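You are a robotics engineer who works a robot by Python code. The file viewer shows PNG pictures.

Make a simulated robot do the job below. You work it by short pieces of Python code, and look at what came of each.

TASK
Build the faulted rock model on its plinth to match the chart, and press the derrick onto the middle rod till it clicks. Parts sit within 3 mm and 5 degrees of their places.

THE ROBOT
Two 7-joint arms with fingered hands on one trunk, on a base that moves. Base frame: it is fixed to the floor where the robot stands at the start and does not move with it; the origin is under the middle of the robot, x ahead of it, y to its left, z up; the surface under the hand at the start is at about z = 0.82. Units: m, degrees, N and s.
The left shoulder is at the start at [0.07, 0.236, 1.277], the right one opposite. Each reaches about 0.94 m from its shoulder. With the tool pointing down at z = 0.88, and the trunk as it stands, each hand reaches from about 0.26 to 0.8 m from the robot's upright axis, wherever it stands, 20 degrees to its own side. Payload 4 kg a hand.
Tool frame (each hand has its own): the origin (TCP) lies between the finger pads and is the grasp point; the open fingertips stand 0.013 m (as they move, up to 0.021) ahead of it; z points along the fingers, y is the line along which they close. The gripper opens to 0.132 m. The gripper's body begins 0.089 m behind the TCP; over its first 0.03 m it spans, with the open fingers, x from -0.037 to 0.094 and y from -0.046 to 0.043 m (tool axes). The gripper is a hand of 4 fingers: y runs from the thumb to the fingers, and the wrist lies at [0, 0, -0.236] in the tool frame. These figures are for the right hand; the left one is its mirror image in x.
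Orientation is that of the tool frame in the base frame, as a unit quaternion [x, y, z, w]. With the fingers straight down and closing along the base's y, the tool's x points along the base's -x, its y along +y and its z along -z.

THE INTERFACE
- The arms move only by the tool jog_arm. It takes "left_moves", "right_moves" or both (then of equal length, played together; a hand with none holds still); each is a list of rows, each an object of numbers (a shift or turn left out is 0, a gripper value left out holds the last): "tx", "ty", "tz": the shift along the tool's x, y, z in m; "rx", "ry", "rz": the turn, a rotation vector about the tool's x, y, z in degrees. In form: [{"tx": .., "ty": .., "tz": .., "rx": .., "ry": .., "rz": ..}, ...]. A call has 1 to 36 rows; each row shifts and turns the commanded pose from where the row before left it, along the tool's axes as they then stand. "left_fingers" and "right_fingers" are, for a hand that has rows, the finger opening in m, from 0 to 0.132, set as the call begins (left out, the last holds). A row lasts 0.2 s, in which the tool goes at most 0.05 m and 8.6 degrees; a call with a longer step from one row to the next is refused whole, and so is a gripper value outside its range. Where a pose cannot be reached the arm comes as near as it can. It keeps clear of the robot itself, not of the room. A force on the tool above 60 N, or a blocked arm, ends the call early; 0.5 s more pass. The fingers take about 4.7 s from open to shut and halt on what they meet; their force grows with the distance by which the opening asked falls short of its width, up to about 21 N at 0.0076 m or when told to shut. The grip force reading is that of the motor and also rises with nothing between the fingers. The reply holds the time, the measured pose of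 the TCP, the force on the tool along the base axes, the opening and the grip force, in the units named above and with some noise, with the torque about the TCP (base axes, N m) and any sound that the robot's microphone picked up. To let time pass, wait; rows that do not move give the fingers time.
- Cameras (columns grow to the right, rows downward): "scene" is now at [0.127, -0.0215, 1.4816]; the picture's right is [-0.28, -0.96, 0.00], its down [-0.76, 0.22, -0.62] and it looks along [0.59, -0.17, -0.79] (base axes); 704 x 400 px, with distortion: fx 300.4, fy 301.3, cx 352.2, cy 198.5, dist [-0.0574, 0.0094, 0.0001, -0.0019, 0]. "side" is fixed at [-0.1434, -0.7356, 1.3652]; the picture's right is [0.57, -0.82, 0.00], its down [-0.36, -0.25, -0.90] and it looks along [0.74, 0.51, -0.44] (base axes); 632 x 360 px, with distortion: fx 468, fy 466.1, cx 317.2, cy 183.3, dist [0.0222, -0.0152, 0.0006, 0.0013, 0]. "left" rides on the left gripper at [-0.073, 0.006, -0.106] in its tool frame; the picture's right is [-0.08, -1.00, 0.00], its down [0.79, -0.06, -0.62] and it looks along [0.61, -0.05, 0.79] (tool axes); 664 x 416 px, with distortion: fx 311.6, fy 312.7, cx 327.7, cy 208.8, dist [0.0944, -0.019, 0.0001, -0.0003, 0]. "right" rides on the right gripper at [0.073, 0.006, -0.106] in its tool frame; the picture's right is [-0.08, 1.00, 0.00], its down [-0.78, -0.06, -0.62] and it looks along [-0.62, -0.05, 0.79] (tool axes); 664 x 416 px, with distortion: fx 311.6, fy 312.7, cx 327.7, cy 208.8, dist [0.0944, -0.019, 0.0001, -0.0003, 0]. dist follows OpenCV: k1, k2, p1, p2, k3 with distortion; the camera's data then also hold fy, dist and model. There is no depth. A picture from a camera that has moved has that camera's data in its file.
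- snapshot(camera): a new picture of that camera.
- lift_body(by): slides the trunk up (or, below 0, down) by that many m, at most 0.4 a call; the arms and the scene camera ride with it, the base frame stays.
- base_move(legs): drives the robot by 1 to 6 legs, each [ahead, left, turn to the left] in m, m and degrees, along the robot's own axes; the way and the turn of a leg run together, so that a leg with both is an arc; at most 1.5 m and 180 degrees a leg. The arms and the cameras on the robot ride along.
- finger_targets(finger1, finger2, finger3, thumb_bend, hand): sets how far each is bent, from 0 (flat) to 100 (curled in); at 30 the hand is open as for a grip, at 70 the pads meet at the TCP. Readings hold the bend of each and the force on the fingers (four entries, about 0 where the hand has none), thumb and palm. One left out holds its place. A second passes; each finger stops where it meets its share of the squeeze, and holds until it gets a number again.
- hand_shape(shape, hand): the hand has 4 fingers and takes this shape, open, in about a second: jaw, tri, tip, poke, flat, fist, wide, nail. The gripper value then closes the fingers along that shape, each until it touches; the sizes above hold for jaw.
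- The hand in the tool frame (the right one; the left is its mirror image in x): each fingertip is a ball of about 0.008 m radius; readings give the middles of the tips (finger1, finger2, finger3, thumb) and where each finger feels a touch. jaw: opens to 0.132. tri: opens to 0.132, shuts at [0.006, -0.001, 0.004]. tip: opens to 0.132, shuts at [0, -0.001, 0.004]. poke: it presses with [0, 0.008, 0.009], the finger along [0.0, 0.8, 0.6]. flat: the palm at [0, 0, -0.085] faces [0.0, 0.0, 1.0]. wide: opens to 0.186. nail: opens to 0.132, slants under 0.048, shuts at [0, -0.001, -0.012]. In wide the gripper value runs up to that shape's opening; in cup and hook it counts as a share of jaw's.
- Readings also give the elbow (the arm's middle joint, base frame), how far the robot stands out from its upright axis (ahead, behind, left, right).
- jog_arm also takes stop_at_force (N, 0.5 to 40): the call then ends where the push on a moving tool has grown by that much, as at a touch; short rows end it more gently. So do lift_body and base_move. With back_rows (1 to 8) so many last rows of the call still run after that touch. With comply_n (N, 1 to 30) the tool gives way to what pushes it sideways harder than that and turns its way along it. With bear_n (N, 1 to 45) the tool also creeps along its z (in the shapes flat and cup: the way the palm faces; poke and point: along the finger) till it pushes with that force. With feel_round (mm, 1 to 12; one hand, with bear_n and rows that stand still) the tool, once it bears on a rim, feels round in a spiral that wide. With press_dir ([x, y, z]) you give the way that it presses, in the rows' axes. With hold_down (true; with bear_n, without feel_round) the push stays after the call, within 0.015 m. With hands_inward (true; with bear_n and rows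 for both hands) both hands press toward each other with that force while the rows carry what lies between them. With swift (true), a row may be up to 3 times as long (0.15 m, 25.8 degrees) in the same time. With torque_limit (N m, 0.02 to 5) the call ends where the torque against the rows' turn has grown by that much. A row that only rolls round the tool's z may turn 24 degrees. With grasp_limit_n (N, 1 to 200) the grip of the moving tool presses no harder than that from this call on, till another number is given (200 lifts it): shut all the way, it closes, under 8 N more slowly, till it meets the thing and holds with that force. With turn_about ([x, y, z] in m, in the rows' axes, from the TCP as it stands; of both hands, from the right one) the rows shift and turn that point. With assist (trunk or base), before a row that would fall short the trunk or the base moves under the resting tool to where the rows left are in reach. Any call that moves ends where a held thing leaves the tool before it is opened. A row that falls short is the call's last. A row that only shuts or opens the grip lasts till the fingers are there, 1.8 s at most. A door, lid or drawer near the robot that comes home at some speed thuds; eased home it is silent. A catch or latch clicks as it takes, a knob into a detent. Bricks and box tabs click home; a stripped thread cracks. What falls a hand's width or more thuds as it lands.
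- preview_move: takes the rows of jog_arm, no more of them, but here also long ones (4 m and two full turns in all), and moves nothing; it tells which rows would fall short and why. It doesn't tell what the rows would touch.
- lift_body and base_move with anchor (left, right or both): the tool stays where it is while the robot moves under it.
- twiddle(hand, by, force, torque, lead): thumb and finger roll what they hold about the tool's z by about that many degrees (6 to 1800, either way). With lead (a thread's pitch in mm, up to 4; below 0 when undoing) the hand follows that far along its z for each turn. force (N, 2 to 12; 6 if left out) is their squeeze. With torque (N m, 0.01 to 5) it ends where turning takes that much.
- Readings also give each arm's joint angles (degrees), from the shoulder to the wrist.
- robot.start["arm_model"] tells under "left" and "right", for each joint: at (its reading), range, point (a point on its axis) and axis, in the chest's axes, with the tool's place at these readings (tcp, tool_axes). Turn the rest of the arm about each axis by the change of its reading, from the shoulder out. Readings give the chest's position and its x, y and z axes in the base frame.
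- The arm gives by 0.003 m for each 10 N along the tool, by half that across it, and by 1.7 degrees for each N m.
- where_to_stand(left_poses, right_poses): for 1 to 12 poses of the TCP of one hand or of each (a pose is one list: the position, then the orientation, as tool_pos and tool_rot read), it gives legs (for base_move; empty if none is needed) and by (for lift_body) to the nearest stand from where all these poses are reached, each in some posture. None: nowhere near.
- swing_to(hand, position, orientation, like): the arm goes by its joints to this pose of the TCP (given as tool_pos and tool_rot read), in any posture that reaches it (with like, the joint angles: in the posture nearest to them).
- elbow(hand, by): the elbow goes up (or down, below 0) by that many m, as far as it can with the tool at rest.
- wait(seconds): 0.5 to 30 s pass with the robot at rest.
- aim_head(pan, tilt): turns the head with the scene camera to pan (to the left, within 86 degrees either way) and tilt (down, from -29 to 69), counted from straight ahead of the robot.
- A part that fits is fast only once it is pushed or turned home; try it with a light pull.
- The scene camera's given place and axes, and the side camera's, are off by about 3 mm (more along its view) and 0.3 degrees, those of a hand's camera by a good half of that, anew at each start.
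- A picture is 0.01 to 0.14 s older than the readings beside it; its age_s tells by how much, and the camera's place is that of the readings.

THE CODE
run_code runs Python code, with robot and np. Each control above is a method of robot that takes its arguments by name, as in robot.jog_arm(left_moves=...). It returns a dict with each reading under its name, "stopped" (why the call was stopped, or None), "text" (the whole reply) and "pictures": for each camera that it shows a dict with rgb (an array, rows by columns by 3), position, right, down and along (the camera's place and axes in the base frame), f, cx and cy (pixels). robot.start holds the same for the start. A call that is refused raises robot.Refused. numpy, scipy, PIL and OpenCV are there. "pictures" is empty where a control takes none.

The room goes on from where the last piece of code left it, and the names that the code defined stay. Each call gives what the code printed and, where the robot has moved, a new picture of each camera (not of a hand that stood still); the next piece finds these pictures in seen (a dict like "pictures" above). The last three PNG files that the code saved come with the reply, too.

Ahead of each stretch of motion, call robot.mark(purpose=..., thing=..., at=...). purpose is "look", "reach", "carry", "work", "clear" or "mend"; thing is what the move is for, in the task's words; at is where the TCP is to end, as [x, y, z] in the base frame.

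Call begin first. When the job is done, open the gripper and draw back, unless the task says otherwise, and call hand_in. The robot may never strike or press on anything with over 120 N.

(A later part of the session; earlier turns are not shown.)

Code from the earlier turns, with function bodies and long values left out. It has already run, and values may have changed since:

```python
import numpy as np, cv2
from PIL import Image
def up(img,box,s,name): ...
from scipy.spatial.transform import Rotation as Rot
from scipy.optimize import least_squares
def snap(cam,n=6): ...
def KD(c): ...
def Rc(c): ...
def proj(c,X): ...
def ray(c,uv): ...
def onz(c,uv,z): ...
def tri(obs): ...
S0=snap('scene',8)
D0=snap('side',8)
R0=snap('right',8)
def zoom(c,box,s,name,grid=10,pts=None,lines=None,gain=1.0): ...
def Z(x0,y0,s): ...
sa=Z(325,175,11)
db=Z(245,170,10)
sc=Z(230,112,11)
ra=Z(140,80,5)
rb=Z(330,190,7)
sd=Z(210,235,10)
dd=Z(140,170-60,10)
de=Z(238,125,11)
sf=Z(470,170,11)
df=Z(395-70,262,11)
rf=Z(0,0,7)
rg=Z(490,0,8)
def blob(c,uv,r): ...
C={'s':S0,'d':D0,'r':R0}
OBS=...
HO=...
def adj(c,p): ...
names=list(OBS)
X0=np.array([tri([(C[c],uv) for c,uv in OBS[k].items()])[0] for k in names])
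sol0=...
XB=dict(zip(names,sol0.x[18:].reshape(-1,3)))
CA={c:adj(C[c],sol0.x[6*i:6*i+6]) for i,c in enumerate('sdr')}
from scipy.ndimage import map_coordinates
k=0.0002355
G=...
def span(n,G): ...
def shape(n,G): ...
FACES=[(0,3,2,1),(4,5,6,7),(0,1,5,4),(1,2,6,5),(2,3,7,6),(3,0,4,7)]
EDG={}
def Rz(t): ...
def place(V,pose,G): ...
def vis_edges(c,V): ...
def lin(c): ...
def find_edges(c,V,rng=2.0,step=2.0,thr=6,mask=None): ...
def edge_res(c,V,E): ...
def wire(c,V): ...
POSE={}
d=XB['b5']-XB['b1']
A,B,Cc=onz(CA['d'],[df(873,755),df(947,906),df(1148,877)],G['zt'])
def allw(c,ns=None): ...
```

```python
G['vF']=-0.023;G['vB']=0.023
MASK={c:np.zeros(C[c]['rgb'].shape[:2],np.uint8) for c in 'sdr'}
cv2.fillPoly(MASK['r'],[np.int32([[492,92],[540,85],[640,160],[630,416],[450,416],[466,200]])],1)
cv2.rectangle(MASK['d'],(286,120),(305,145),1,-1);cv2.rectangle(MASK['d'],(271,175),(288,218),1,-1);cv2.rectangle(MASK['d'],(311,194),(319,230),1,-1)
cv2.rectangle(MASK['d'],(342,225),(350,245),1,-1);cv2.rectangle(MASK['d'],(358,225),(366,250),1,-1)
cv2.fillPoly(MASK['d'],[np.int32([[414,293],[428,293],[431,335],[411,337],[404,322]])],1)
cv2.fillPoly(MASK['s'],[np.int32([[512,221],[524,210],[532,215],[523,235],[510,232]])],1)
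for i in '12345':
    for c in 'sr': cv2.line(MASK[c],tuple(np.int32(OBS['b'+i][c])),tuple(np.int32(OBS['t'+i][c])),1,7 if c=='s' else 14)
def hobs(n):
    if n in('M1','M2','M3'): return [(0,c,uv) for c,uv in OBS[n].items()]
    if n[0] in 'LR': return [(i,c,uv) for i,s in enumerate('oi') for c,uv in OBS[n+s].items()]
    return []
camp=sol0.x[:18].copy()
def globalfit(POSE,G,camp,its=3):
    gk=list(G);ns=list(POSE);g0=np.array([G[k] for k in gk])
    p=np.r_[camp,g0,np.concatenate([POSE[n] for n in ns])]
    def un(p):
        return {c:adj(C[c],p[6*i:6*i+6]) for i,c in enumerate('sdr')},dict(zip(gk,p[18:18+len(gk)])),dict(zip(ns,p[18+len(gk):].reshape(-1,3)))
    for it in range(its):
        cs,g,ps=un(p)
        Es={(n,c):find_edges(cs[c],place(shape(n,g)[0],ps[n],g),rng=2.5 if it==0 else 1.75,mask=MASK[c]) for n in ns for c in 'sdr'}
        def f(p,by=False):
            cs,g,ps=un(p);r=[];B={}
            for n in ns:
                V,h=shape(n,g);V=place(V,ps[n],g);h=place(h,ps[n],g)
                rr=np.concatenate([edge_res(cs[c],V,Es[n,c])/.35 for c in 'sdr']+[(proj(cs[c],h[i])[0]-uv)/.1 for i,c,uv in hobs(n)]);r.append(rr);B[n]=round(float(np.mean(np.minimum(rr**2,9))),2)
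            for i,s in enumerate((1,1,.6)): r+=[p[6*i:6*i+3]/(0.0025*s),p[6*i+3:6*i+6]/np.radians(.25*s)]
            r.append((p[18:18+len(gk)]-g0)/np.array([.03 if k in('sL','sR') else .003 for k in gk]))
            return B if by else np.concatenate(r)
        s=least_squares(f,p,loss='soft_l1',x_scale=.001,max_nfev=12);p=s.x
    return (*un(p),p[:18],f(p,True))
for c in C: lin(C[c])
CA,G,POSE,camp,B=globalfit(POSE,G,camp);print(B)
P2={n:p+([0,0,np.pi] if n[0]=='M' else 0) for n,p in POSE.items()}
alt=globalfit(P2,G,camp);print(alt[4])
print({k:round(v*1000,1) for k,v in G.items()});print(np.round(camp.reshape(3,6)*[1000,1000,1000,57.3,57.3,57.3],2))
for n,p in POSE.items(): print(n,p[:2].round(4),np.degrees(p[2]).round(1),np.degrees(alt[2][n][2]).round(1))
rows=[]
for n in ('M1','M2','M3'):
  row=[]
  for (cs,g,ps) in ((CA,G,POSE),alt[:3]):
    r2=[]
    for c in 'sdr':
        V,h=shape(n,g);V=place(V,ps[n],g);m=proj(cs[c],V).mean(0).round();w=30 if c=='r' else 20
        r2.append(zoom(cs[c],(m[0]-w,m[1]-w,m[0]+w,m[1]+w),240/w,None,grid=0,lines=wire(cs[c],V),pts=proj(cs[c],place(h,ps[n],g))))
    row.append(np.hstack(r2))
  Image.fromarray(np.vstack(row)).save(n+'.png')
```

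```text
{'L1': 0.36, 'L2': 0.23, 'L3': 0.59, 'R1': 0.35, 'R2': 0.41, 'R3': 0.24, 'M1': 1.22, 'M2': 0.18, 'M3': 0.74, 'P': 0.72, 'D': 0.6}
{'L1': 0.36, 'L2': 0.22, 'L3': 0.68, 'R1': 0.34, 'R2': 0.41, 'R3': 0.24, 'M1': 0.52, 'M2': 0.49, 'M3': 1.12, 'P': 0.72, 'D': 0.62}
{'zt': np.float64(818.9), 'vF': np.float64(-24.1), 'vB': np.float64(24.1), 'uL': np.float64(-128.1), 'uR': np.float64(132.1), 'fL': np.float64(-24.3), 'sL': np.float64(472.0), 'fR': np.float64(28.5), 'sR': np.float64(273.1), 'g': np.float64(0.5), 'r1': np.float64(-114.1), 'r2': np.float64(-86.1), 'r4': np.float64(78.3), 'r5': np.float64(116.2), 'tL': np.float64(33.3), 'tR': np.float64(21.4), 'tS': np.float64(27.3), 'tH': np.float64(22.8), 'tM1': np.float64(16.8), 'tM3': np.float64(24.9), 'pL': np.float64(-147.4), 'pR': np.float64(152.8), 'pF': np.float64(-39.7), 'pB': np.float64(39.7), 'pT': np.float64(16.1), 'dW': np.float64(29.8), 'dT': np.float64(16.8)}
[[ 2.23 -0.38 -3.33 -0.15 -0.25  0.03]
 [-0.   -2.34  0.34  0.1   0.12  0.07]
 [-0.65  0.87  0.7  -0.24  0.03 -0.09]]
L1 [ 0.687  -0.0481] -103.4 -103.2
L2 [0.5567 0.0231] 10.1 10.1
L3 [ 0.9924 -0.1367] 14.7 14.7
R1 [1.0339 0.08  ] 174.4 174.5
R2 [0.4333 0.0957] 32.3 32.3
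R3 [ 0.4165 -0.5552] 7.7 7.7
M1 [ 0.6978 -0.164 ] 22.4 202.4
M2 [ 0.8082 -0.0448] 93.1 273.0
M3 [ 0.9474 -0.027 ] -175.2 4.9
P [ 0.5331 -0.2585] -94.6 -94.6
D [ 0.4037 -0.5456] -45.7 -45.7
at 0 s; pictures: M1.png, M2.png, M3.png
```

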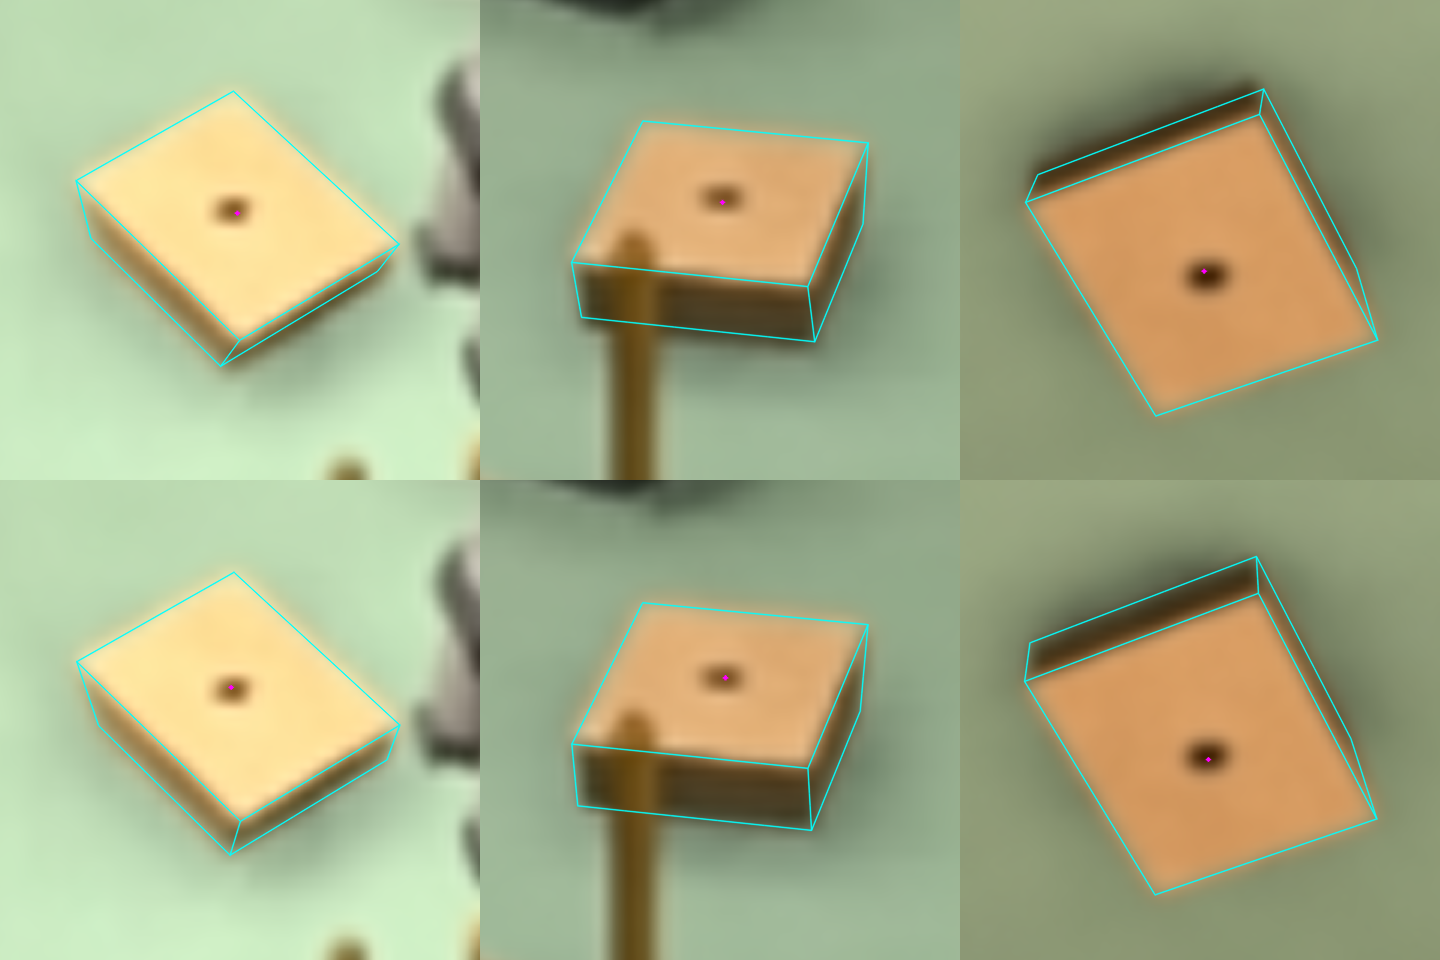

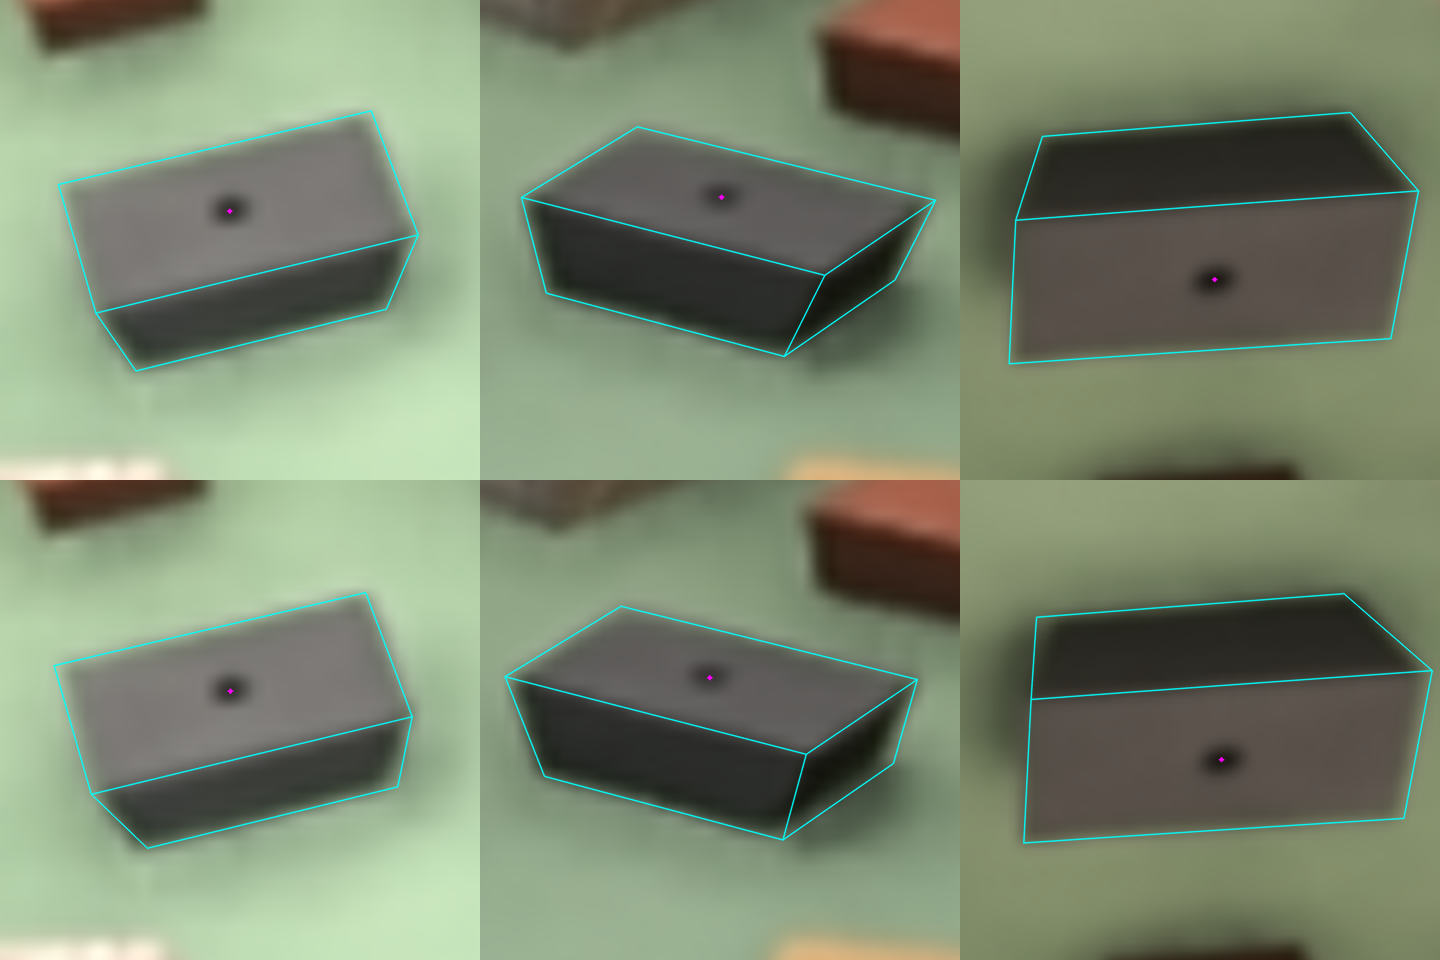

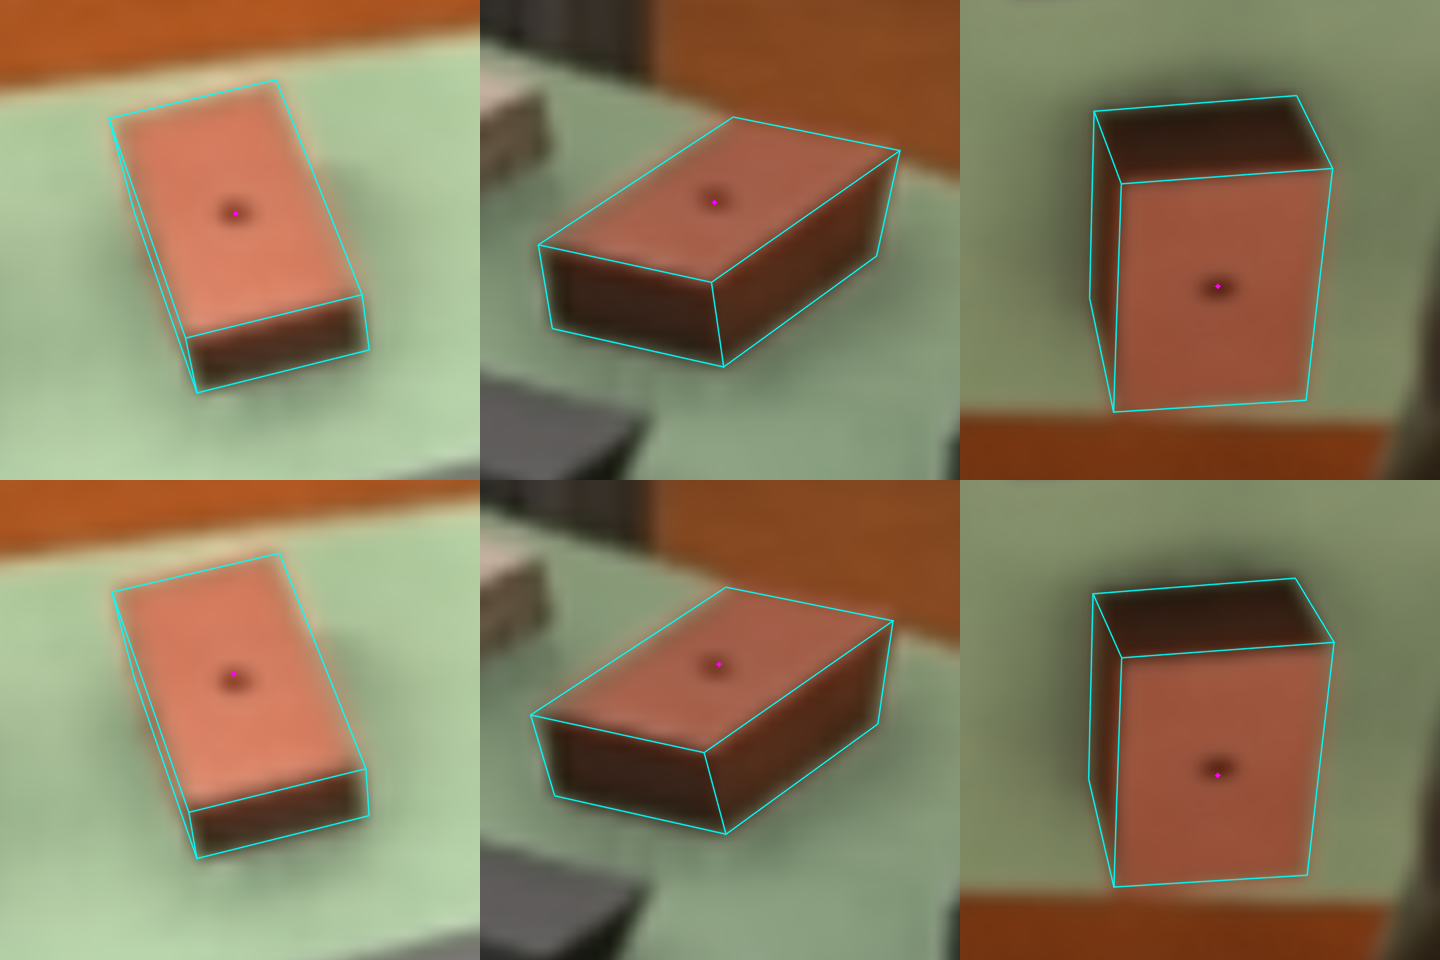

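```python
POSE['M1']=alt[2]['M1']
CA,G,POSE,camp,B=globalfit(POSE,G,camp,2);print(B)
print({k:round(float(v)*1000,1) for k,v in G.items()});print(np.round(camp.reshape(3,6)*[1000,1000,1000,57.3,57.3,57.3],2))
for n,p in POSE.items(): print(n,p[:2].round(4),np.degrees(p[2]).round(1))
print('table',onz(CA['s'],[[210,309],[226,126],[530,91],[655,218]],G['zt']).round(3))
for nm,o in {'chart TL':[(367,53),(417.4,82.2)],'TR':[(520,64),(587,133.4)],'BR':[(496,171),(503,283.6)],'BL':[(358.8,158.5),(363.2,192.4)]}.items():
    print(nm,tri([(CA['s'],o[0]),(CA['d'],o[1])]))
print('chart foot',onz(CA['d'],[[566,252.5]],G['zt']))
print('legs',onz(CA['s'],[[289,354],[512,302],[523,281]],0).round(3))
L0=snap('left',2)
print('base',onz(L0,[[335,38],[405,42],[443,100],[283,90],[283,148],[425,160]],0.2).round(3))
print('col',onz(L0,[[323,155],[392,160]],0.2).round(3),onz(L0,[[326,340],[448,340]],0.9).round(3))
d=ray(CA['d'],[[25,215],[45,160]]);print([ (CA['d']['position']+dd*t).round(3) for dd in d for t in (0.7,0.8,0.9)])
for i in '12345':
    print(i,tri([(CA[c],uv) for c,uv in OBS['t'+i].items()])[0].round(4),tri([(CA[c],uv) for c,uv in OBS['b'+i].items()])[0].round(4))
print(place(shape('P',G)[1],POSE['P'],G).round(4))
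print('derrick top',tri([(CA['s'],sf(621,508)),(CA['d'],df(1057,411))]))
AM=robot.start['arm_model']
def fk(h,q,full=False):
    m=AM[h];R=np.eye(3);t=np.zeros(3);pts=[]
    for i in range(7):
        a=np.array(m['axis'][i]);a/=np.linalg.norm(a);p=np.array(m['point'][i]);pts.append(R@p+t)
        Ri=Rot.from_rotvec(a*np.radians(q[i]-m['at'][i])).as_matrix();t=t+R@(p-Ri@p);R=R@Ri
    P=R@np.array(m['tcp'])+t;M=R@np.array(m['tool_axes']).T
    return (P,M,np.array(pts)) if full else (P,M)
DOWN=np.diag([-1.,1,-1])
def RT(psi): return Rz(np.radians(psi))@DOWN
def ik(h,P,M,q0,w=1e-5):
    rg=np.array(AM[h]['range'],float);lo,hi=rg[:,0].copy(),rg[:,1].copy();lo[6],hi[6]=-400,400
    def f(q):
        p,m=fk(h,q);return np.r_[p-P,0.2*Rot.from_matrix(m@M.T).as_rotvec(),w*(q-q0)[:6]]
    s=least_squares(f,np.clip(q0,lo+.1,hi-.1),bounds=(lo,hi));return s.x,np.linalg.norm(s.fun[:6])
def centre(n,pose=None):
    V,h=shape(n,G);return place(V.mean(0)[None],POSE[n] if pose is None else pose,G)[0]
print({n:centre(n).round(3) for n in POSE})
PS={'L1':76.6,'L2':190.1,'L3':194.7,'R1':-5.6,'R2':212.3,'R3':187.7,'M1':22.4,'M2':-86.9,'M3':4.8,'D':44.3}
def pose7(p,psi): return [*map(float,p),*map(float,Rot.from_matrix(RT(psi)).as_quat())]
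ps=[pose7([*centre(n)[:2],0.845],PS[n]) for n in PS]+[pose7([.54,-.16,.97],85.4),pose7([.525,-.35,.97],85.4)]
print(robot.where_to_stand(right_poses=ps))
```

```text
{'L1': 0.38, 'L2': 0.24, 'L3': 0.56, 'R1': 0.38, 'R2': 0.41, 'R3': 0.23, 'M1': 0.36, 'M2': 0.19, 'M3': 0.62, 'P': 0.73, 'D': 0.74}
{'zt': 818.8, 'vF': -24.1, 'vB': 24.1, 'uL': -127.4, 'uR': 132.9, 'fL': -23.4, 'sL': 477.4, 'fR': 29.4, 'sR': 271.8, 'g': 0.3, 'r1': -113.4, 'r2': -85.4, 'r4': 79.1, 'r5': 117.0, 'tL': 33.2, 'tR': 21.3, 'tS': 27.3, 'tH': 22.8, 'tM1': 16.6, 'tM3': 24.7, 'pL': -147.4, 'pR': 152.8, 'pF': -39.7, 'pB': 39.7, 'pT': 16.1, 'dW': 29.8, 'dT': 16.8}
[[ 2.16 -0.36 -3.51 -0.16 -0.26  0.03]
 [-0.01 -2.38  0.38  0.1   0.12  0.07]
 [-0.63  0.87  0.67 -0.25  0.04 -0.09]]
L1 [ 0.6871 -0.0474] -103.5
L2 [0.5559 0.0229] 10.1
L3 [ 0.9916 -0.137 ] 14.7
R1 [1.0346 0.0799] 174.4
R2 [0.4326 0.0951] 32.3
R3 [ 0.4157 -0.5554] 7.7
M1 [ 0.6993 -0.1634] 202.4
M2 [ 0.8081 -0.0452] 93.2
M3 [ 0.948  -0.0269] -175.2
P [ 0.533  -0.2586] -94.6
D [ 0.4037 -0.5456] -45.7
table [[ 0.421  0.217  0.819]
 [ 1.064  0.164  0.819]
 [ 0.963 -1.024  0.819]
 [ 0.324 -0.974  0.819]]
chart TL (array([ 0.91105936, -0.29458361,  1.08368996]), [array([ 0.01, -0.04]), array([-0.02,  0.04])])
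TR (array([ 0.74747938, -0.68023919,  1.08369579]), [array([-0.15,  0.41]), array([ 0.35, -0.55])])
BR (array([ 0.60771205, -0.62163704,  0.82309173]), [array([ 0.04, -0.19]), array([-0.21,  0.25])])
BL (array([ 0.7759482 , -0.23413945,  0.82268405]), [array([ 0.08, -0.49]), array([-0.39,  0.47])])
chart foot [[ 0.7878309  -0.69613789  0.81880657]]
legs [[ 0.476  0.169  0.   ]
 [ 0.391 -0.942  0.   ]
 [ 0.47  -1.064  0.   ]]
base [[ 0.275  0.117  0.2  ]
 [ 0.279 -0.086  0.2  ]
 [ 0.126 -0.248  0.2  ]
 [ 0.119  0.269  0.2  ]
 [-0.084  0.273  0.2  ]
 [-0.093 -0.252  0.2  ]]
col [[-0.1    0.126  0.2  ]
 [-0.101 -0.131  0.2  ]] [[-0.126  0.11   0.9  ]
 [-0.102 -0.124  0.9  ]]
[array([ 0.067, -0.14 ,  1.067]), array([ 0.097, -0.055,  1.025]), array([0.127, 0.03 , 0.982]), array([ 0.111, -0.132,  1.125]), array([ 0.148, -0.045,  1.091]), array([0.184, 0.041, 1.057])]
1 [ 0.5418 -0.1458  0.9344] [ 0.5419 -0.1455  0.8361]
2 [ 0.5391 -0.1738  0.9348] [ 0.5397 -0.1734  0.8362]
3 [ 0.5332 -0.2582  0.9277] [ 0.5334 -0.2583  0.8354]
4 [ 0.5265 -0.3366  0.9222] [ 0.5269 -0.3375  0.8358]
5 [ 0.5236 -0.3745  0.9212] [ 0.5237 -0.3754  0.836 ]
[[ 0.5421 -0.1456  0.8349]
 [ 0.5398 -0.1735  0.8349]
 [ 0.533  -0.2586  0.8349]
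 [ 0.5267 -0.3374  0.8349]
 [ 0.5237 -0.3752  0.8349]]
derrick top (array([ 0.40409829, -0.54595496,  0.89170074]), [array([ 0.01, -0.05]), array([-0.06,  0.06])])
{'L1': array([0.706, 0.03 , 0.835]), 'L2': array([0.471, 0.008, 0.832]), 'L3': array([ 0.902, -0.16 ,  0.83 ]), 'R1': array([0.952, 0.088, 0.829]), 'R2': array([0.505, 0.141, 0.832]), 'R3': array([ 0.504, -0.543,  0.83 ]), 'M1': array([ 0.697, -0.164,  0.827]), 'M2': array([ 0.808, -0.045,  0.83 ]), 'M3': array([ 0.95 , -0.027,  0.831]), 'P': array([ 0.533, -0.261,  0.827]), 'D': array([ 0.404, -0.546,  0.827])}
{'stopped': None, 'text': 'legs: [[0.15, 0.075, 0.0], [0.0, 0.0, 60.0]]\nby: 0.1', 'legs': [[0.15, 0.075, 0.0], [0.0, 0.0, 60.0]], 'by': 0.1, 'pictures': {}}
at 0 s; pictures: scene, side
```

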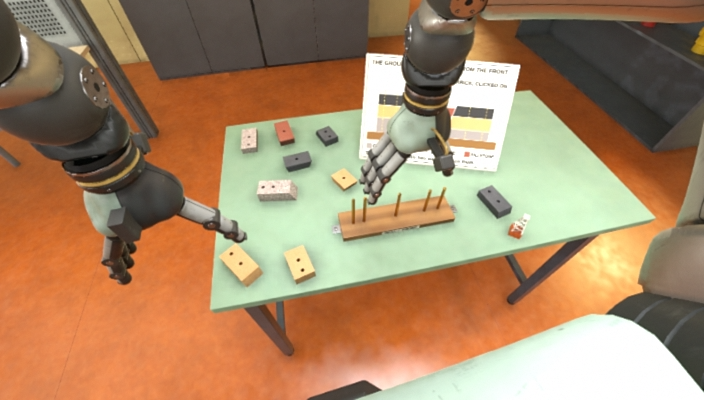

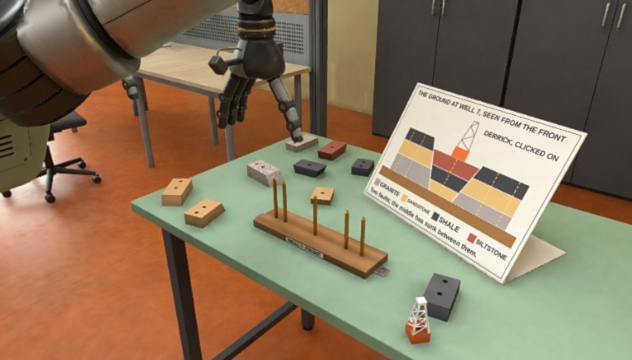

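```python
def torobot(p,psi,st):
    bx,by,h,dz=st;q=Rz(-np.radians(h))@(np.array(p)-[bx,by,dz]);return q,psi-h
T={n:([*centre(n)[:2],0.843],PS[n]) for n in PS}
T.update({'pL':([.54,-.17,.98],85.4),'pLd':([.54,-.17,.86],85.4),'pR':([.526,-.345,.97],85.4),'pRd':([.526,-.345,.86],85.4),'M2b':([*centre('M2')[:2],.843],273.1),'L2u':([*centre('L2')[:2],.95],190)})
for st in [(0.15,0.0,45,0.1),(0.16,-0.06,40,0.1),(0.17,-0.08,45,0.05),(0.14,-0.03,40,0.08),(0.17,-0.08,55,0.1)]:
    sh=np.array([st[0],st[1],0])+Rz(np.radians(st[2]))@[.07,-.236,0]
    print('STAND',st,'shoulder',sh.round(3),'leg',round(np.hypot(.476-st[0],.169-st[1]),3))
    for n,(p,psi) in T.items():
        q,ps=torobot(p,psi,st)
        j,e=ik('right',q-[0.003,0,1.277],RT(ps),np.array([60,45,-60,90,-30,50,60-ps]),2e-5)
        print('  ',n,j.round(0),round(e,4))
```

```text
STAND (0.15, 0.0, 45, 0.1) shoulder [ 0.366 -0.117  0.   ] leg 0.367
   L1 [ 56.  64. -88. 101. -64. -19.   0.] 0.0
   L2 [ 48.  55. -99. 131. -69. -45. -76.] 0.0
   L3 [  56.   71.  -87.   59.  -59.    5. -160.] 0.0
   R1 [  75.   27. -147.   24.  -37.   45.   78.] 0.0001
   R2 [  64.   37. -104.  114.  -70.  -30.  -94.] 0.0
   R3 [  -1.   92. -130.   89.   41.    3. -142.] 0.0
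   M1 [ 36.  91. -84. 110. -44. -14.  36.] 0.0
   M2 [ 55.  70. -85.  85. -61.  -9. 144.] 0.0
   M3 [  71.   45. -112.   33.  -58.   20.   36.] 0.0
   D [ -26.   83. -119.   90.   55.   -7.   -3.] 0.0
   pL [ 105.  121. -124.  144.  -84.  -17.  -17.] 0.022
   pLd [ 28.  96. -93. 133. -31. -34. -22.] 0.0
   pR [  33.  134. -112.  135.  -17.   -8.  -53.] 0.0
   pRd [  24.  109. -117.  122.    2.  -15.  -49.] 0.0
   M2b [  55.   70.  -85.   85.  -61.   -9. -216.] 0.0
   L2u [  68.   54. -100.  144.  -84.  -27.  -55.] 0.017
STAND (0.16, -0.06, 40, 0.1) shoulder [ 0.365 -0.196  0.   ] leg 0.39
   L1 [ 66.  48. -96.  93. -67. -17.   5.] 0.0
   L2 [  61.   37. -106.  123.  -73.  -38.  -67.] 0.0
   L3 [  64.   59.  -93.   58.  -62.    2. -155.] 0.0
   R1 [  72.   14. -147.   14.  -38.   46.   81.] 0.0173
   R2 [  71.   21. -108.  101.  -69.  -22.  -93.] 0.0
   R3 [  23.  105. -129.  105.   14.   -1. -157.] 0.0
   M1 [ 46.  77. -83. 108. -58. -19.  43.] 0.0
   M2 [ 65.  55. -92.  79. -64.  -9. 149.] 0.0
   M3 [  76.   28. -136.   27.  -47.   36.   55.] 0.0001
   D [  -0.   93. -130.  107.   40.  -10.  -15.] 0.0
   pL [ -3.  82. -19. 144. -84. -17.   9.] 0.0246
   pLd [ 37.  80. -87. 133. -55. -38.  -5.] 0.0
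   pR [ 35. 126. -98. 144. -30. -18. -40.] 0.0
   pRd [  25.  105. -104.  130.  -13.  -26.  -43.] 0.0
   M2b [  65.   55.  -92.   79.  -64.   -9. -211.] 0.0
   L2u [  76.   36. -104.  139.  -84.  -24.  -48.] 0.0
STAND (0.17, -0.08, 45, 0.05) shoulder [ 0.386 -0.197  0.   ] leg 0.395
   L1 [ 68.  55. -91. 102. -73. -16.  13.] 0.0
   L2 [  66.   38. -105.  132.  -80.  -33.  -52.] 0.0
   L3 [  62.   70.  -84.   72.  -68.   -2. -149.] 0.0
   R1 [  82.   21. -147.   27.  -44.   45.   81.] 0.0001
   R2 [  76.   24. -106.  109.  -74.  -19.  -84.] 0.0
   R3 [  38.  120. -140.  113.    7.    0. -165.] 0.0
   M1 [ 44.  86. -78. 119. -61. -18.  50.] 0.0
   M2 [ 65.  64. -86.  90. -71. -11. 156.] 0.0
   M3 [  77.   44. -105.   43.  -67.   11.   42.] 0.0
   D [  -7.   92. -136.  113.   54.  -12.  -18.] 0.0
   pL [ 126.   93. -141.  144.  -84.   -0.   11.] 0.0556
   pLd [ 38.  85. -84. 143. -62. -38.   8.] 0.0
   pR [  91.  147. -104.  144.  -84.   -6.  -44.] 0.0253
   pRd [  27.  115. -109.  139.  -11.  -26.  -44.] 0.0
   M2b [  65.   64.  -86.   90.  -71.  -11. -204.] 0.0
   L2u [  85.   35. -103.  144.  -84.  -13.  -37.] 0.0072
STAND (0.14, -0.03, 40, 0.08) shoulder [ 0.345 -0.166  0.   ] leg 0.391
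   L1 [ 66.  53. -93.  95. -69. -16.   2.] 0.0
   L2 [  59.   46. -102.  128.  -75.  -37.  -70.] 0.0
   L3 [  67.   60.  -93.   53.  -64.    4. -160.] 0.0
   R1 [  74.   17. -147.   14.  -40.   47.   77.] 0.0162
   R2 [  71.   28. -106.  107.  -71.  -23.  -94.] 0.0
   R3 [  32.  111. -132.  101.    7.    6. -161.] 0.0
   M1 [ 45.  82. -80. 108. -58. -16.  39.] 0.0
   M2 [ 65.  59. -90.  79. -67.  -8. 145.] 0.0
   M3 [  78.   30. -141.   27.  -45.   41.   55.] 0.0001
   D [  11.   98. -139.  105.   37.   -3.  -15.] 0.0
   pL [ 116.  100. -133.  144.  -84.  -12.   -1.] 0.0226
   pLd [ 36.  88. -85. 134. -52. -33. -11.] 0.0
   pR [ 37. 132. -96. 140. -33. -10. -44.] 0.0
   pRd [  28.  111. -104.  128.  -16.  -19.  -45.] 0.0
   M2b [  65.   59.  -90.   79.  -67.   -8. -215.] 0.0
   L2u [  79.   45. -103.  144.  -84.  -22.  -51.] 0.0
STAND (0.17, -0.08, 55, 0.1) shoulder [ 0.403 -0.158  0.   ] leg 0.395
   L1 [ 54.  67. -87. 104. -63. -20.  10.] 0.0
   L2 [  53.   49. -102.  129.  -72.  -44.  -60.] 0.0
   L3 [  45.   81.  -82.   73.  -54.    3. -147.] 0.0
   R1 [  74.   37. -125.   29.  -53.   30.   67.] 0.0
   R2 [  66.   36. -103.  110.  -70.  -27.  -86.] 0.0
   R3 [ -20.   85. -122.   97.   53.   -9. -140.] 0.0
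   M1 [ 33.  93. -86. 116. -39. -18.  47.] 0.0
   M2 [ 50.  75. -82.  91. -59. -10. 155.] 0.0
   M3 [ 65.  58. -95.  48. -61.   8.  42.] 0.0
   D [ -40.   74. -109.   98.   62.  -16.   -7.] 0.0
   pL [ 109.  121. -132.  144.  -84.  -17.   -5.] 0.0459
   pLd [ 26.  92. -94. 137. -30. -42. -10.] 0.0
   pR [  30.  133. -124.  143.   -3.  -17.  -52.] 0.0
   pRd [  16.  103. -123.  129.   17.  -25.  -45.] 0.0
   M2b [  50.   75.  -82.   91.  -59.  -10. -205.] 0.0
   L2u [  72.   46. -104.  144.  -84.  -27.  -37.] 0.0087
at 0 s; pictures: none, as the robot has not moved
```

```python
def rows_from(poses,P,M):
    out=[]
    for p,m in poses:
        t=M.T@(np.array(p)-P);r=np.degrees(Rot.from_matrix(M.T@m).as_rotvec())
        out.append(dict(zip(('tx','ty','tz','rx','ry','rz'),map(float,np.r_[t,r]))));P,M=np.array(p),m
    return out
def cur(r,h): return np.array(r[h+'_tool_pos']),Rot.from_quat(r[h+'_tool_rot']).as_matrix()
def prev(h,st,wps):
    P,M=cur(robot.start,h);poses=[];lp,lps=P,0
    for p,psi in wps:
        q,ps=torobot(p,psi,st);n=int(abs(ps-lps)//120)+1
        for i in range(1,n+1): poses.append((lp+(q-lp)*i/n,RT(lps+(ps-lps)*i/n)))
        lp,lps=q,ps
    return robot.preview_move(**{h+'_moves':rows_from(poses,P,M)})
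def tgt(n): 
    c=centre(n,POSE['P']);return c[:2]
def trip(n,pp,pl,zl=0.89):
    c=centre(n)[:2];t=tgt(n);z=0.86+(span(n,G)[0] if n!='D' else .064)
    return [([*c,zl],pp),([*c,.843],pp),([*c,zl],pp),([*t,.97],pl),([*t,z],pl),([*t,.97],pl)]
for st in [(0.16,-0.07,-32,0.1)]:
    for n,pp,pl in [('L1',76.6,85.4),('L2',190.1,85.4),('L3',194.7,85.4),('R1',-5.6,85.4),('R2',212.3,85.4),('M1',22.4,85.4),('M2',93.2,-94.6),('M2',-86.8,85.4),('M3',4.8,85.4)]:
        r=prev('left',st,[([.54,-.17,.97],85.4)]+trip(n,pp,pl));print(n,pp,r['text'])
    for n,pp,pl in [('R3',187.7,85.4),('R3',7.7,-94.6),('D',-45.7,-94.6),('D',44.3,85.4),('L2',190.1,85.4),('R2',212.3,85.4)]:
        r=prev('right',st,trip(n,pp,pl));print('right',n,pp,r['text'])
print(r)
```

```text
L1 76.6 every row is in reach
left fingertips at the last pose, as now bent (base frame): [[0.305, 0.095, 0.866], [0.316, 0.074, 0.866], [0.326, 0.054, 0.866], [0.449, 0.143, 0.867]]
L2 190.1 every row is in reach
left fingertips at the last pose, as now bent (base frame): [[0.302, 0.101, 0.866], [0.312, 0.081, 0.866], [0.323, 0.06, 0.866], [0.445, 0.15, 0.867]]
L3 194.7 every row is in reach
left fingertips at the last pose, as now bent (base frame): [[0.299, 0.106, 0.866], [0.309, 0.086, 0.866], [0.32, 0.066, 0.866], [0.442, 0.155, 0.867]]
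R1 -5.6 every row is in reach
left fingertips at the last pose, as now bent (base frame): [[0.38, -0.049, 0.866], [0.39, -0.07, 0.866], [0.401, -0.09, 0.866], [0.523, 0.0, 0.867]]
R2 212.3 every row is in reach
left fingertips at the last pose, as now bent (base frame): [[0.381, -0.052, 0.866], [0.392, -0.073, 0.866], [0.403, -0.093, 0.866], [0.525, -0.003, 0.867]]
M1 22.4 every row is in reach
left fingertips at the last pose, as now bent (base frame): [[0.343, 0.022, 0.866], [0.353, 0.002, 0.866], [0.364, -0.019, 0.866], [0.486, 0.071, 0.867]]
M2 93.2 every row is in reach
left fingertips at the last pose, as now bent (base frame): [[0.494, 0.052, 0.866], [0.484, 0.072, 0.866], [0.473, 0.092, 0.866], [0.351, 0.003, 0.867]]
M2 -86.8 left hand would fall short: row 3, 4, 5, 6 (row 3: joint 3, 7 at its end (1 is at the shoulder); short by 0.021 m and 12.0 degrees; another posture of the arm reaches the last pose; with assist the robot looks for a place from which the rows are in reach)
left fingertips at the last pose, as now bent (base frame): [[0.342, 0.024, 0.866], [0.352, 0.004, 0.866], [0.363, -0.017, 0.866], [0.485, 0.073, 0.867]]
M3 4.8 every row is in reach
left fingertips at the last pose, as now bent (base frame): [[0.341, 0.026, 0.866], [0.351, 0.006, 0.866], [0.362, -0.015, 0.866], [0.484, 0.075, 0.867]]
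right R3 187.7 every row is in reach
right fingertips at the last pose, as now bent (base frame): [[0.401, -0.096, 0.865], [0.391, -0.076, 0.865], [0.38, -0.055, 0.865], [0.523, -0.007, 0.866]]
right R3 7.7 every row is in reach
right fingertips at the last pose, as now bent (base frame): [[0.512, 0.013, 0.865], [0.522, -0.008, 0.865], [0.533, -0.028, 0.865], [0.39, -0.076, 0.866]]
right D -45.7 right hand would fall short: row 4, 5, 6 (row 4: the arm would meet the other arm; short by 0.009 m and 1.0 degrees; the last pose is in reach with the trunk moved by 0.05 m; with assist the robot looks for a place from which the rows are in reach)
right fingertips at the last pose, as now bent (base frame): [[0.47, 0.092, 0.865], [0.481, 0.072, 0.865], [0.492, 0.051, 0.865], [0.349, 0.003, 0.866]]
right D 44.3 right hand would fall short: row 4, 5, 6 (row 4: the arm would meet the other arm; short by 0.009 m and 1.0 degrees; the last pose is in reach with the trunk moved by 0.05 m; with assist the robot looks for a place from which the rows are in reach)
right fingertips at the last pose, as now bent (base frame): [[0.36, -0.017, 0.865], [0.35, 0.003, 0.865], [0.339, 0.024, 0.865], [0.482, 0.072, 0.866]]
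right L2 190.1 right hand would fall short: row 2, 3, 4, 5, 6, 7 (row 2: the arm would meet the robot's body; short by 0.071 m and 27.0 degrees; the last pose is in reach with the trunk moved by -0.55 m; with assist the robot looks for a place from which the rows are in reach)
right fingertips at the last pose, as now bent (base frame): [[0.32, 0.06, 0.865], [0.31, 0.081, 0.865], [0.299, 0.101, 0.865], [0.442, 0.149, 0.866]]
right R2 212.3 right hand would fall short: row 3, 4, 5, 6, 7, 8, 9 (row 3: joint 2, 5 at its end (1 is at the shoulder); short by 0.212 m and 73.0 degrees; another posture of the arm reaches the last pose; with assist the robot looks for a place from which the rows are in reach)
right fingertips at the last pose, as now bent (base frame): [[0.4, -0.093, 0.865], [0.389, -0.073, 0.865], [0.379, -0.052, 0.865], [0.522, -0.004, 0.866]]
{'stopped': None, 'text': 'right hand would fall short: row 3, 4, 5, 6, 7, 8, 9 (row 3: joint 2, 5 at its end (1 is at the shoulder); short by 0.212 m and 73.0 degrees; another posture of the arm reaches the last pose; with assist the robot looks for a place from which the rows are in reach)\nright fingertips at the last pose, as now bent (base frame): [[0.4, -0.093, 0.865], [0.389, -0.073, 0.865], [0.379, -0.052, 0.865], [0.522, -0.004, 0.866]]', 'right hand would fall short': 'row 3, 4, 5, 6, 7, 8, 9 (row 3: joint 2, 5 at its end (1 is at the shoulder); short by 0.212 m and 73.0 degrees; another posture of the arm reaches the last pose; with assist the robot looks for a place from which the rows are in reach)', 'right fingertips at the last pose, as now bent (base frame)': [[0.4, -0.093, 0.865], [0.389, -0.073, 0.865], [0.379, -0.052, 0.865], [0.522, -0.004, 0.866]], 'pictures': {}}
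at 0 s; pictures: scene, side
```

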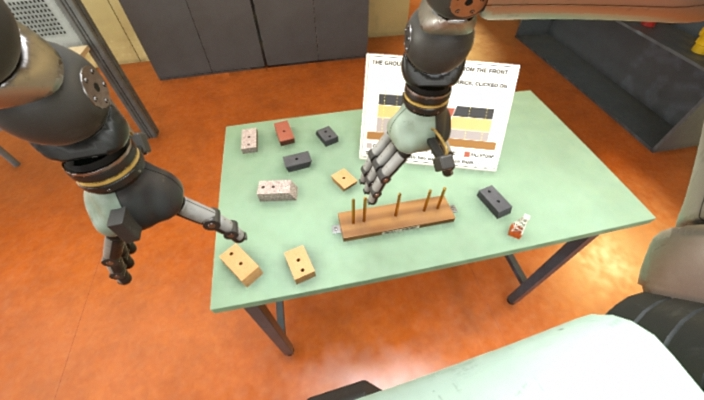

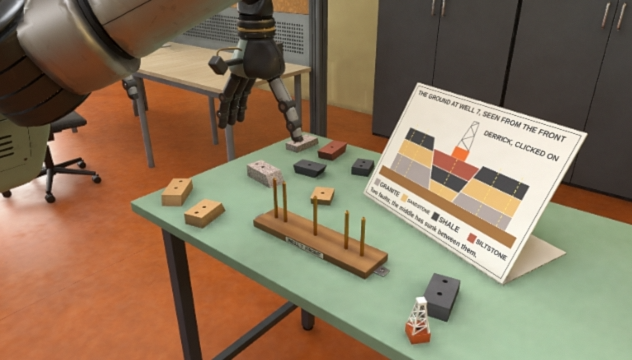

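```python
robot.mark(purpose='reach',thing='left granite block',at=[0.561,-0.148,1.222])
r=robot.lift_body(by=0.1);print(r['stopped'],r['chest position'])
r=robot.base_move(legs=[[0.1754,-0.0235,-32]]);print(r['text'])
LAST=r
```

```text
None [0.0049, 0.001, 1.3773]
time: 4.2
left_tool_pos: [0.5625, -0.1481, 1.2227]
left_tool_rot: [0.274, 0.962, 0.001, -0.002]
left_contact_force: [-0.1, 0.1, 0.0]
left_ft_torque: [0.02, 0.01, 0.0]
left_finger_gap: 0.1318
left_finger_force: 0.1
left_shape: jaw
left_bend: [30.0, 30.0, 30.0, 30.0]
left_finger forces: [0.1, 0.1, 0.1, 0.0, 0.1, 0.0]
left_fingertips: [[-0.0238, 0.0734, 0.0055], [-0.001, 0.0735, 0.0045], [0.0239, 0.0741, 0.0052], [0.0001, -0.0761, 0.0036]]
left_joint angles: [125.0, 38.8, -96.9, 131.4, -83.2, 30.4, -87.1]
left_elbow: [0.645, 0.13, 1.5395]
right_tool_pos: [0.4188, -0.481, 1.1948]
right_tool_rot: [0.274, 0.962, 0.0, -0.002]
right_contact_force: [-0.8, -0.6, -0.6]
right_ft_torque: [0.01, -0.01, 0.0]
right_finger_gap: 0.1319
right_finger_force: 0.1
right_shape: jaw
right_bend: [30.0, 30.0, 30.0, 30.0]
right_finger forces: [0.1, 0.1, 0.0, 0.0, 0.1, 0.0]
right_fingertips: [[0.0233, 0.0741, 0.0052], [-0.0005, 0.0741, 0.0048], [-0.0231, 0.0735, 0.0053], [0.0001, -0.0749, 0.0049]]
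right_joint angles: [124.8, 45.7, -107.3, 123.7, -83.7, 24.4, 75.7]
right_elbow: [0.161, -0.6191, 1.5217]
trunk travel left (down, up): [-0.856, 0.084]
robot x, y, heading: [0.1612, -0.0687, -31.9]
stands out: [0.486, 0.288, 0.497, 0.539]
chest position: [0.1625, -0.0731, 1.3763]
chest axes: [[0.8496, -0.5274, -0.0039], [0.5274, 0.8496, 0.0006], [0.003, -0.0026, 1.0]]
head pan, tilt: [-16.3, 51.7]
at 4 s; pictures: scene, right, left, side
```

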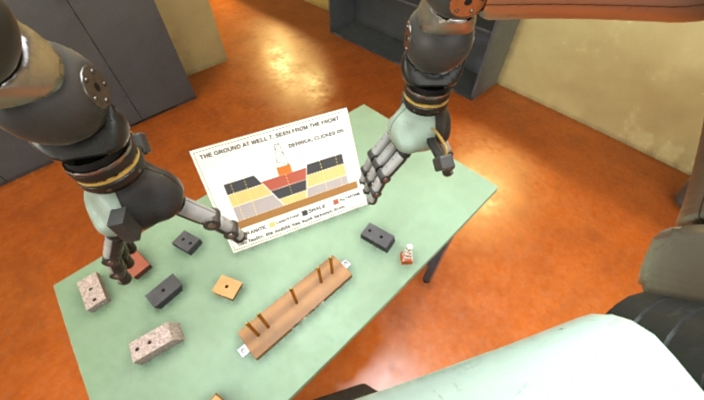

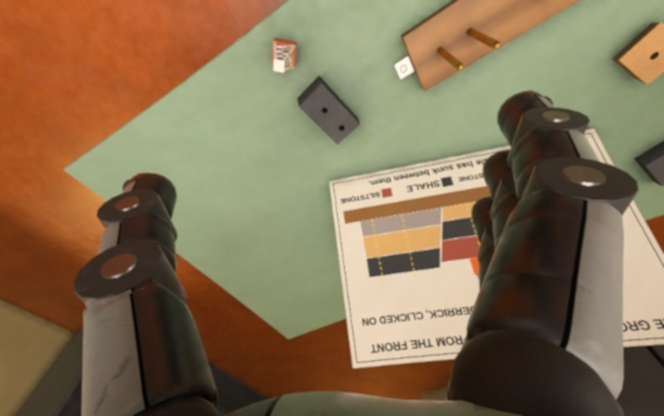

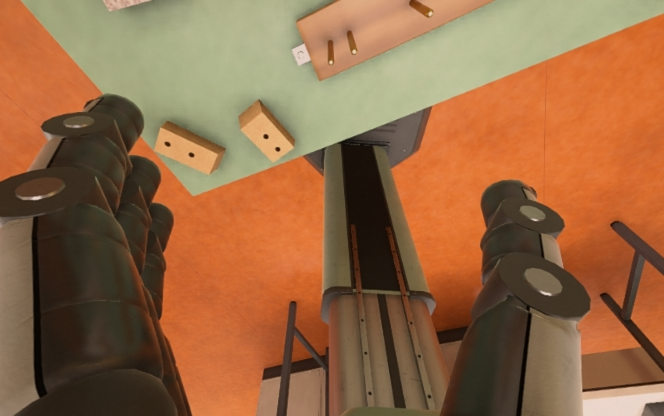

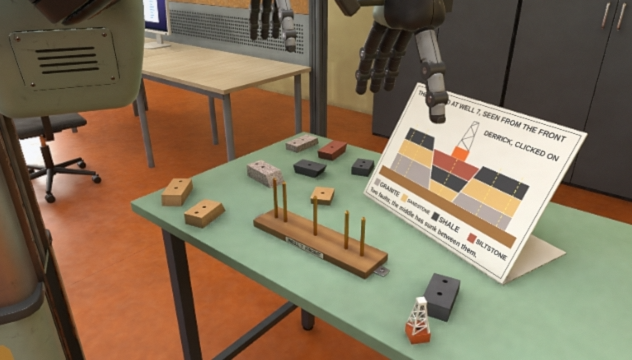

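```python
S1=snap('scene',6);D1=snap('side',6);R1=snap('right',6);L1=snap('left',6)
for rr,h,c in ((robot.start,'left',L0),(robot.start,'right',R0),(LAST,'left',L1),(LAST,'right',R1),(LAST,'left',LAST['pictures'].get('left',L1))):
    P,M=cur(rr,h);print(h,(M.T@(c['position']-P)).round(4),(M.T@c['along']).round(4),(M.T@c['right']).round(4))
def mount(c,p):
    R=Rc(c);return adj(c,np.r_[R.T@p[:3],R.T@p[3:]])
MT={}
for i,(c,nm) in enumerate(zip('sdr',('scene','side','right'))):
    R=Rc(C[c]);MT[nm]=np.r_[R@camp[6*i:6*i+3],R@camp[6*i+3:6*i+6]]
MT['left']=np.zeros(6)
c=mount(S1,MT['scene']);zoom(c,(60,210,430,400),4,'a.png',lines=allw(c),grid=20)
c=mount(R1,MT['right']);zoom(c,(260,0,664,200),3.5,'b.png',lines=allw(c),grid=20)
c=L1;zoom(c,(90,0,500,200),3.5,'c.png',lines=allw(c),grid=20)
```

```text
left [-0.0749  0.006  -0.107 ] [ 0.6145 -0.0474  0.7875] [-0.079  -0.9969  0.0017]
right [ 0.0737  0.0062 -0.1061] [-0.6156 -0.049   0.7866] [-0.0779  0.997   0.0012]
left [-0.073   0.0056 -0.106 ] [ 0.6146 -0.0489  0.7874] [-0.078 -0.997 -0.001]
right [ 0.0748  0.0051 -0.1069] [-0.6153 -0.0487  0.7868] [-7.960e-02  9.968e-01 -6.000e-04]
left [-0.073   0.0056 -0.106 ] [ 0.6146 -0.0489  0.7874] [-0.078 -0.997 -0.001]
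at 4 s; pictures: a.png, b.png, c.png
```

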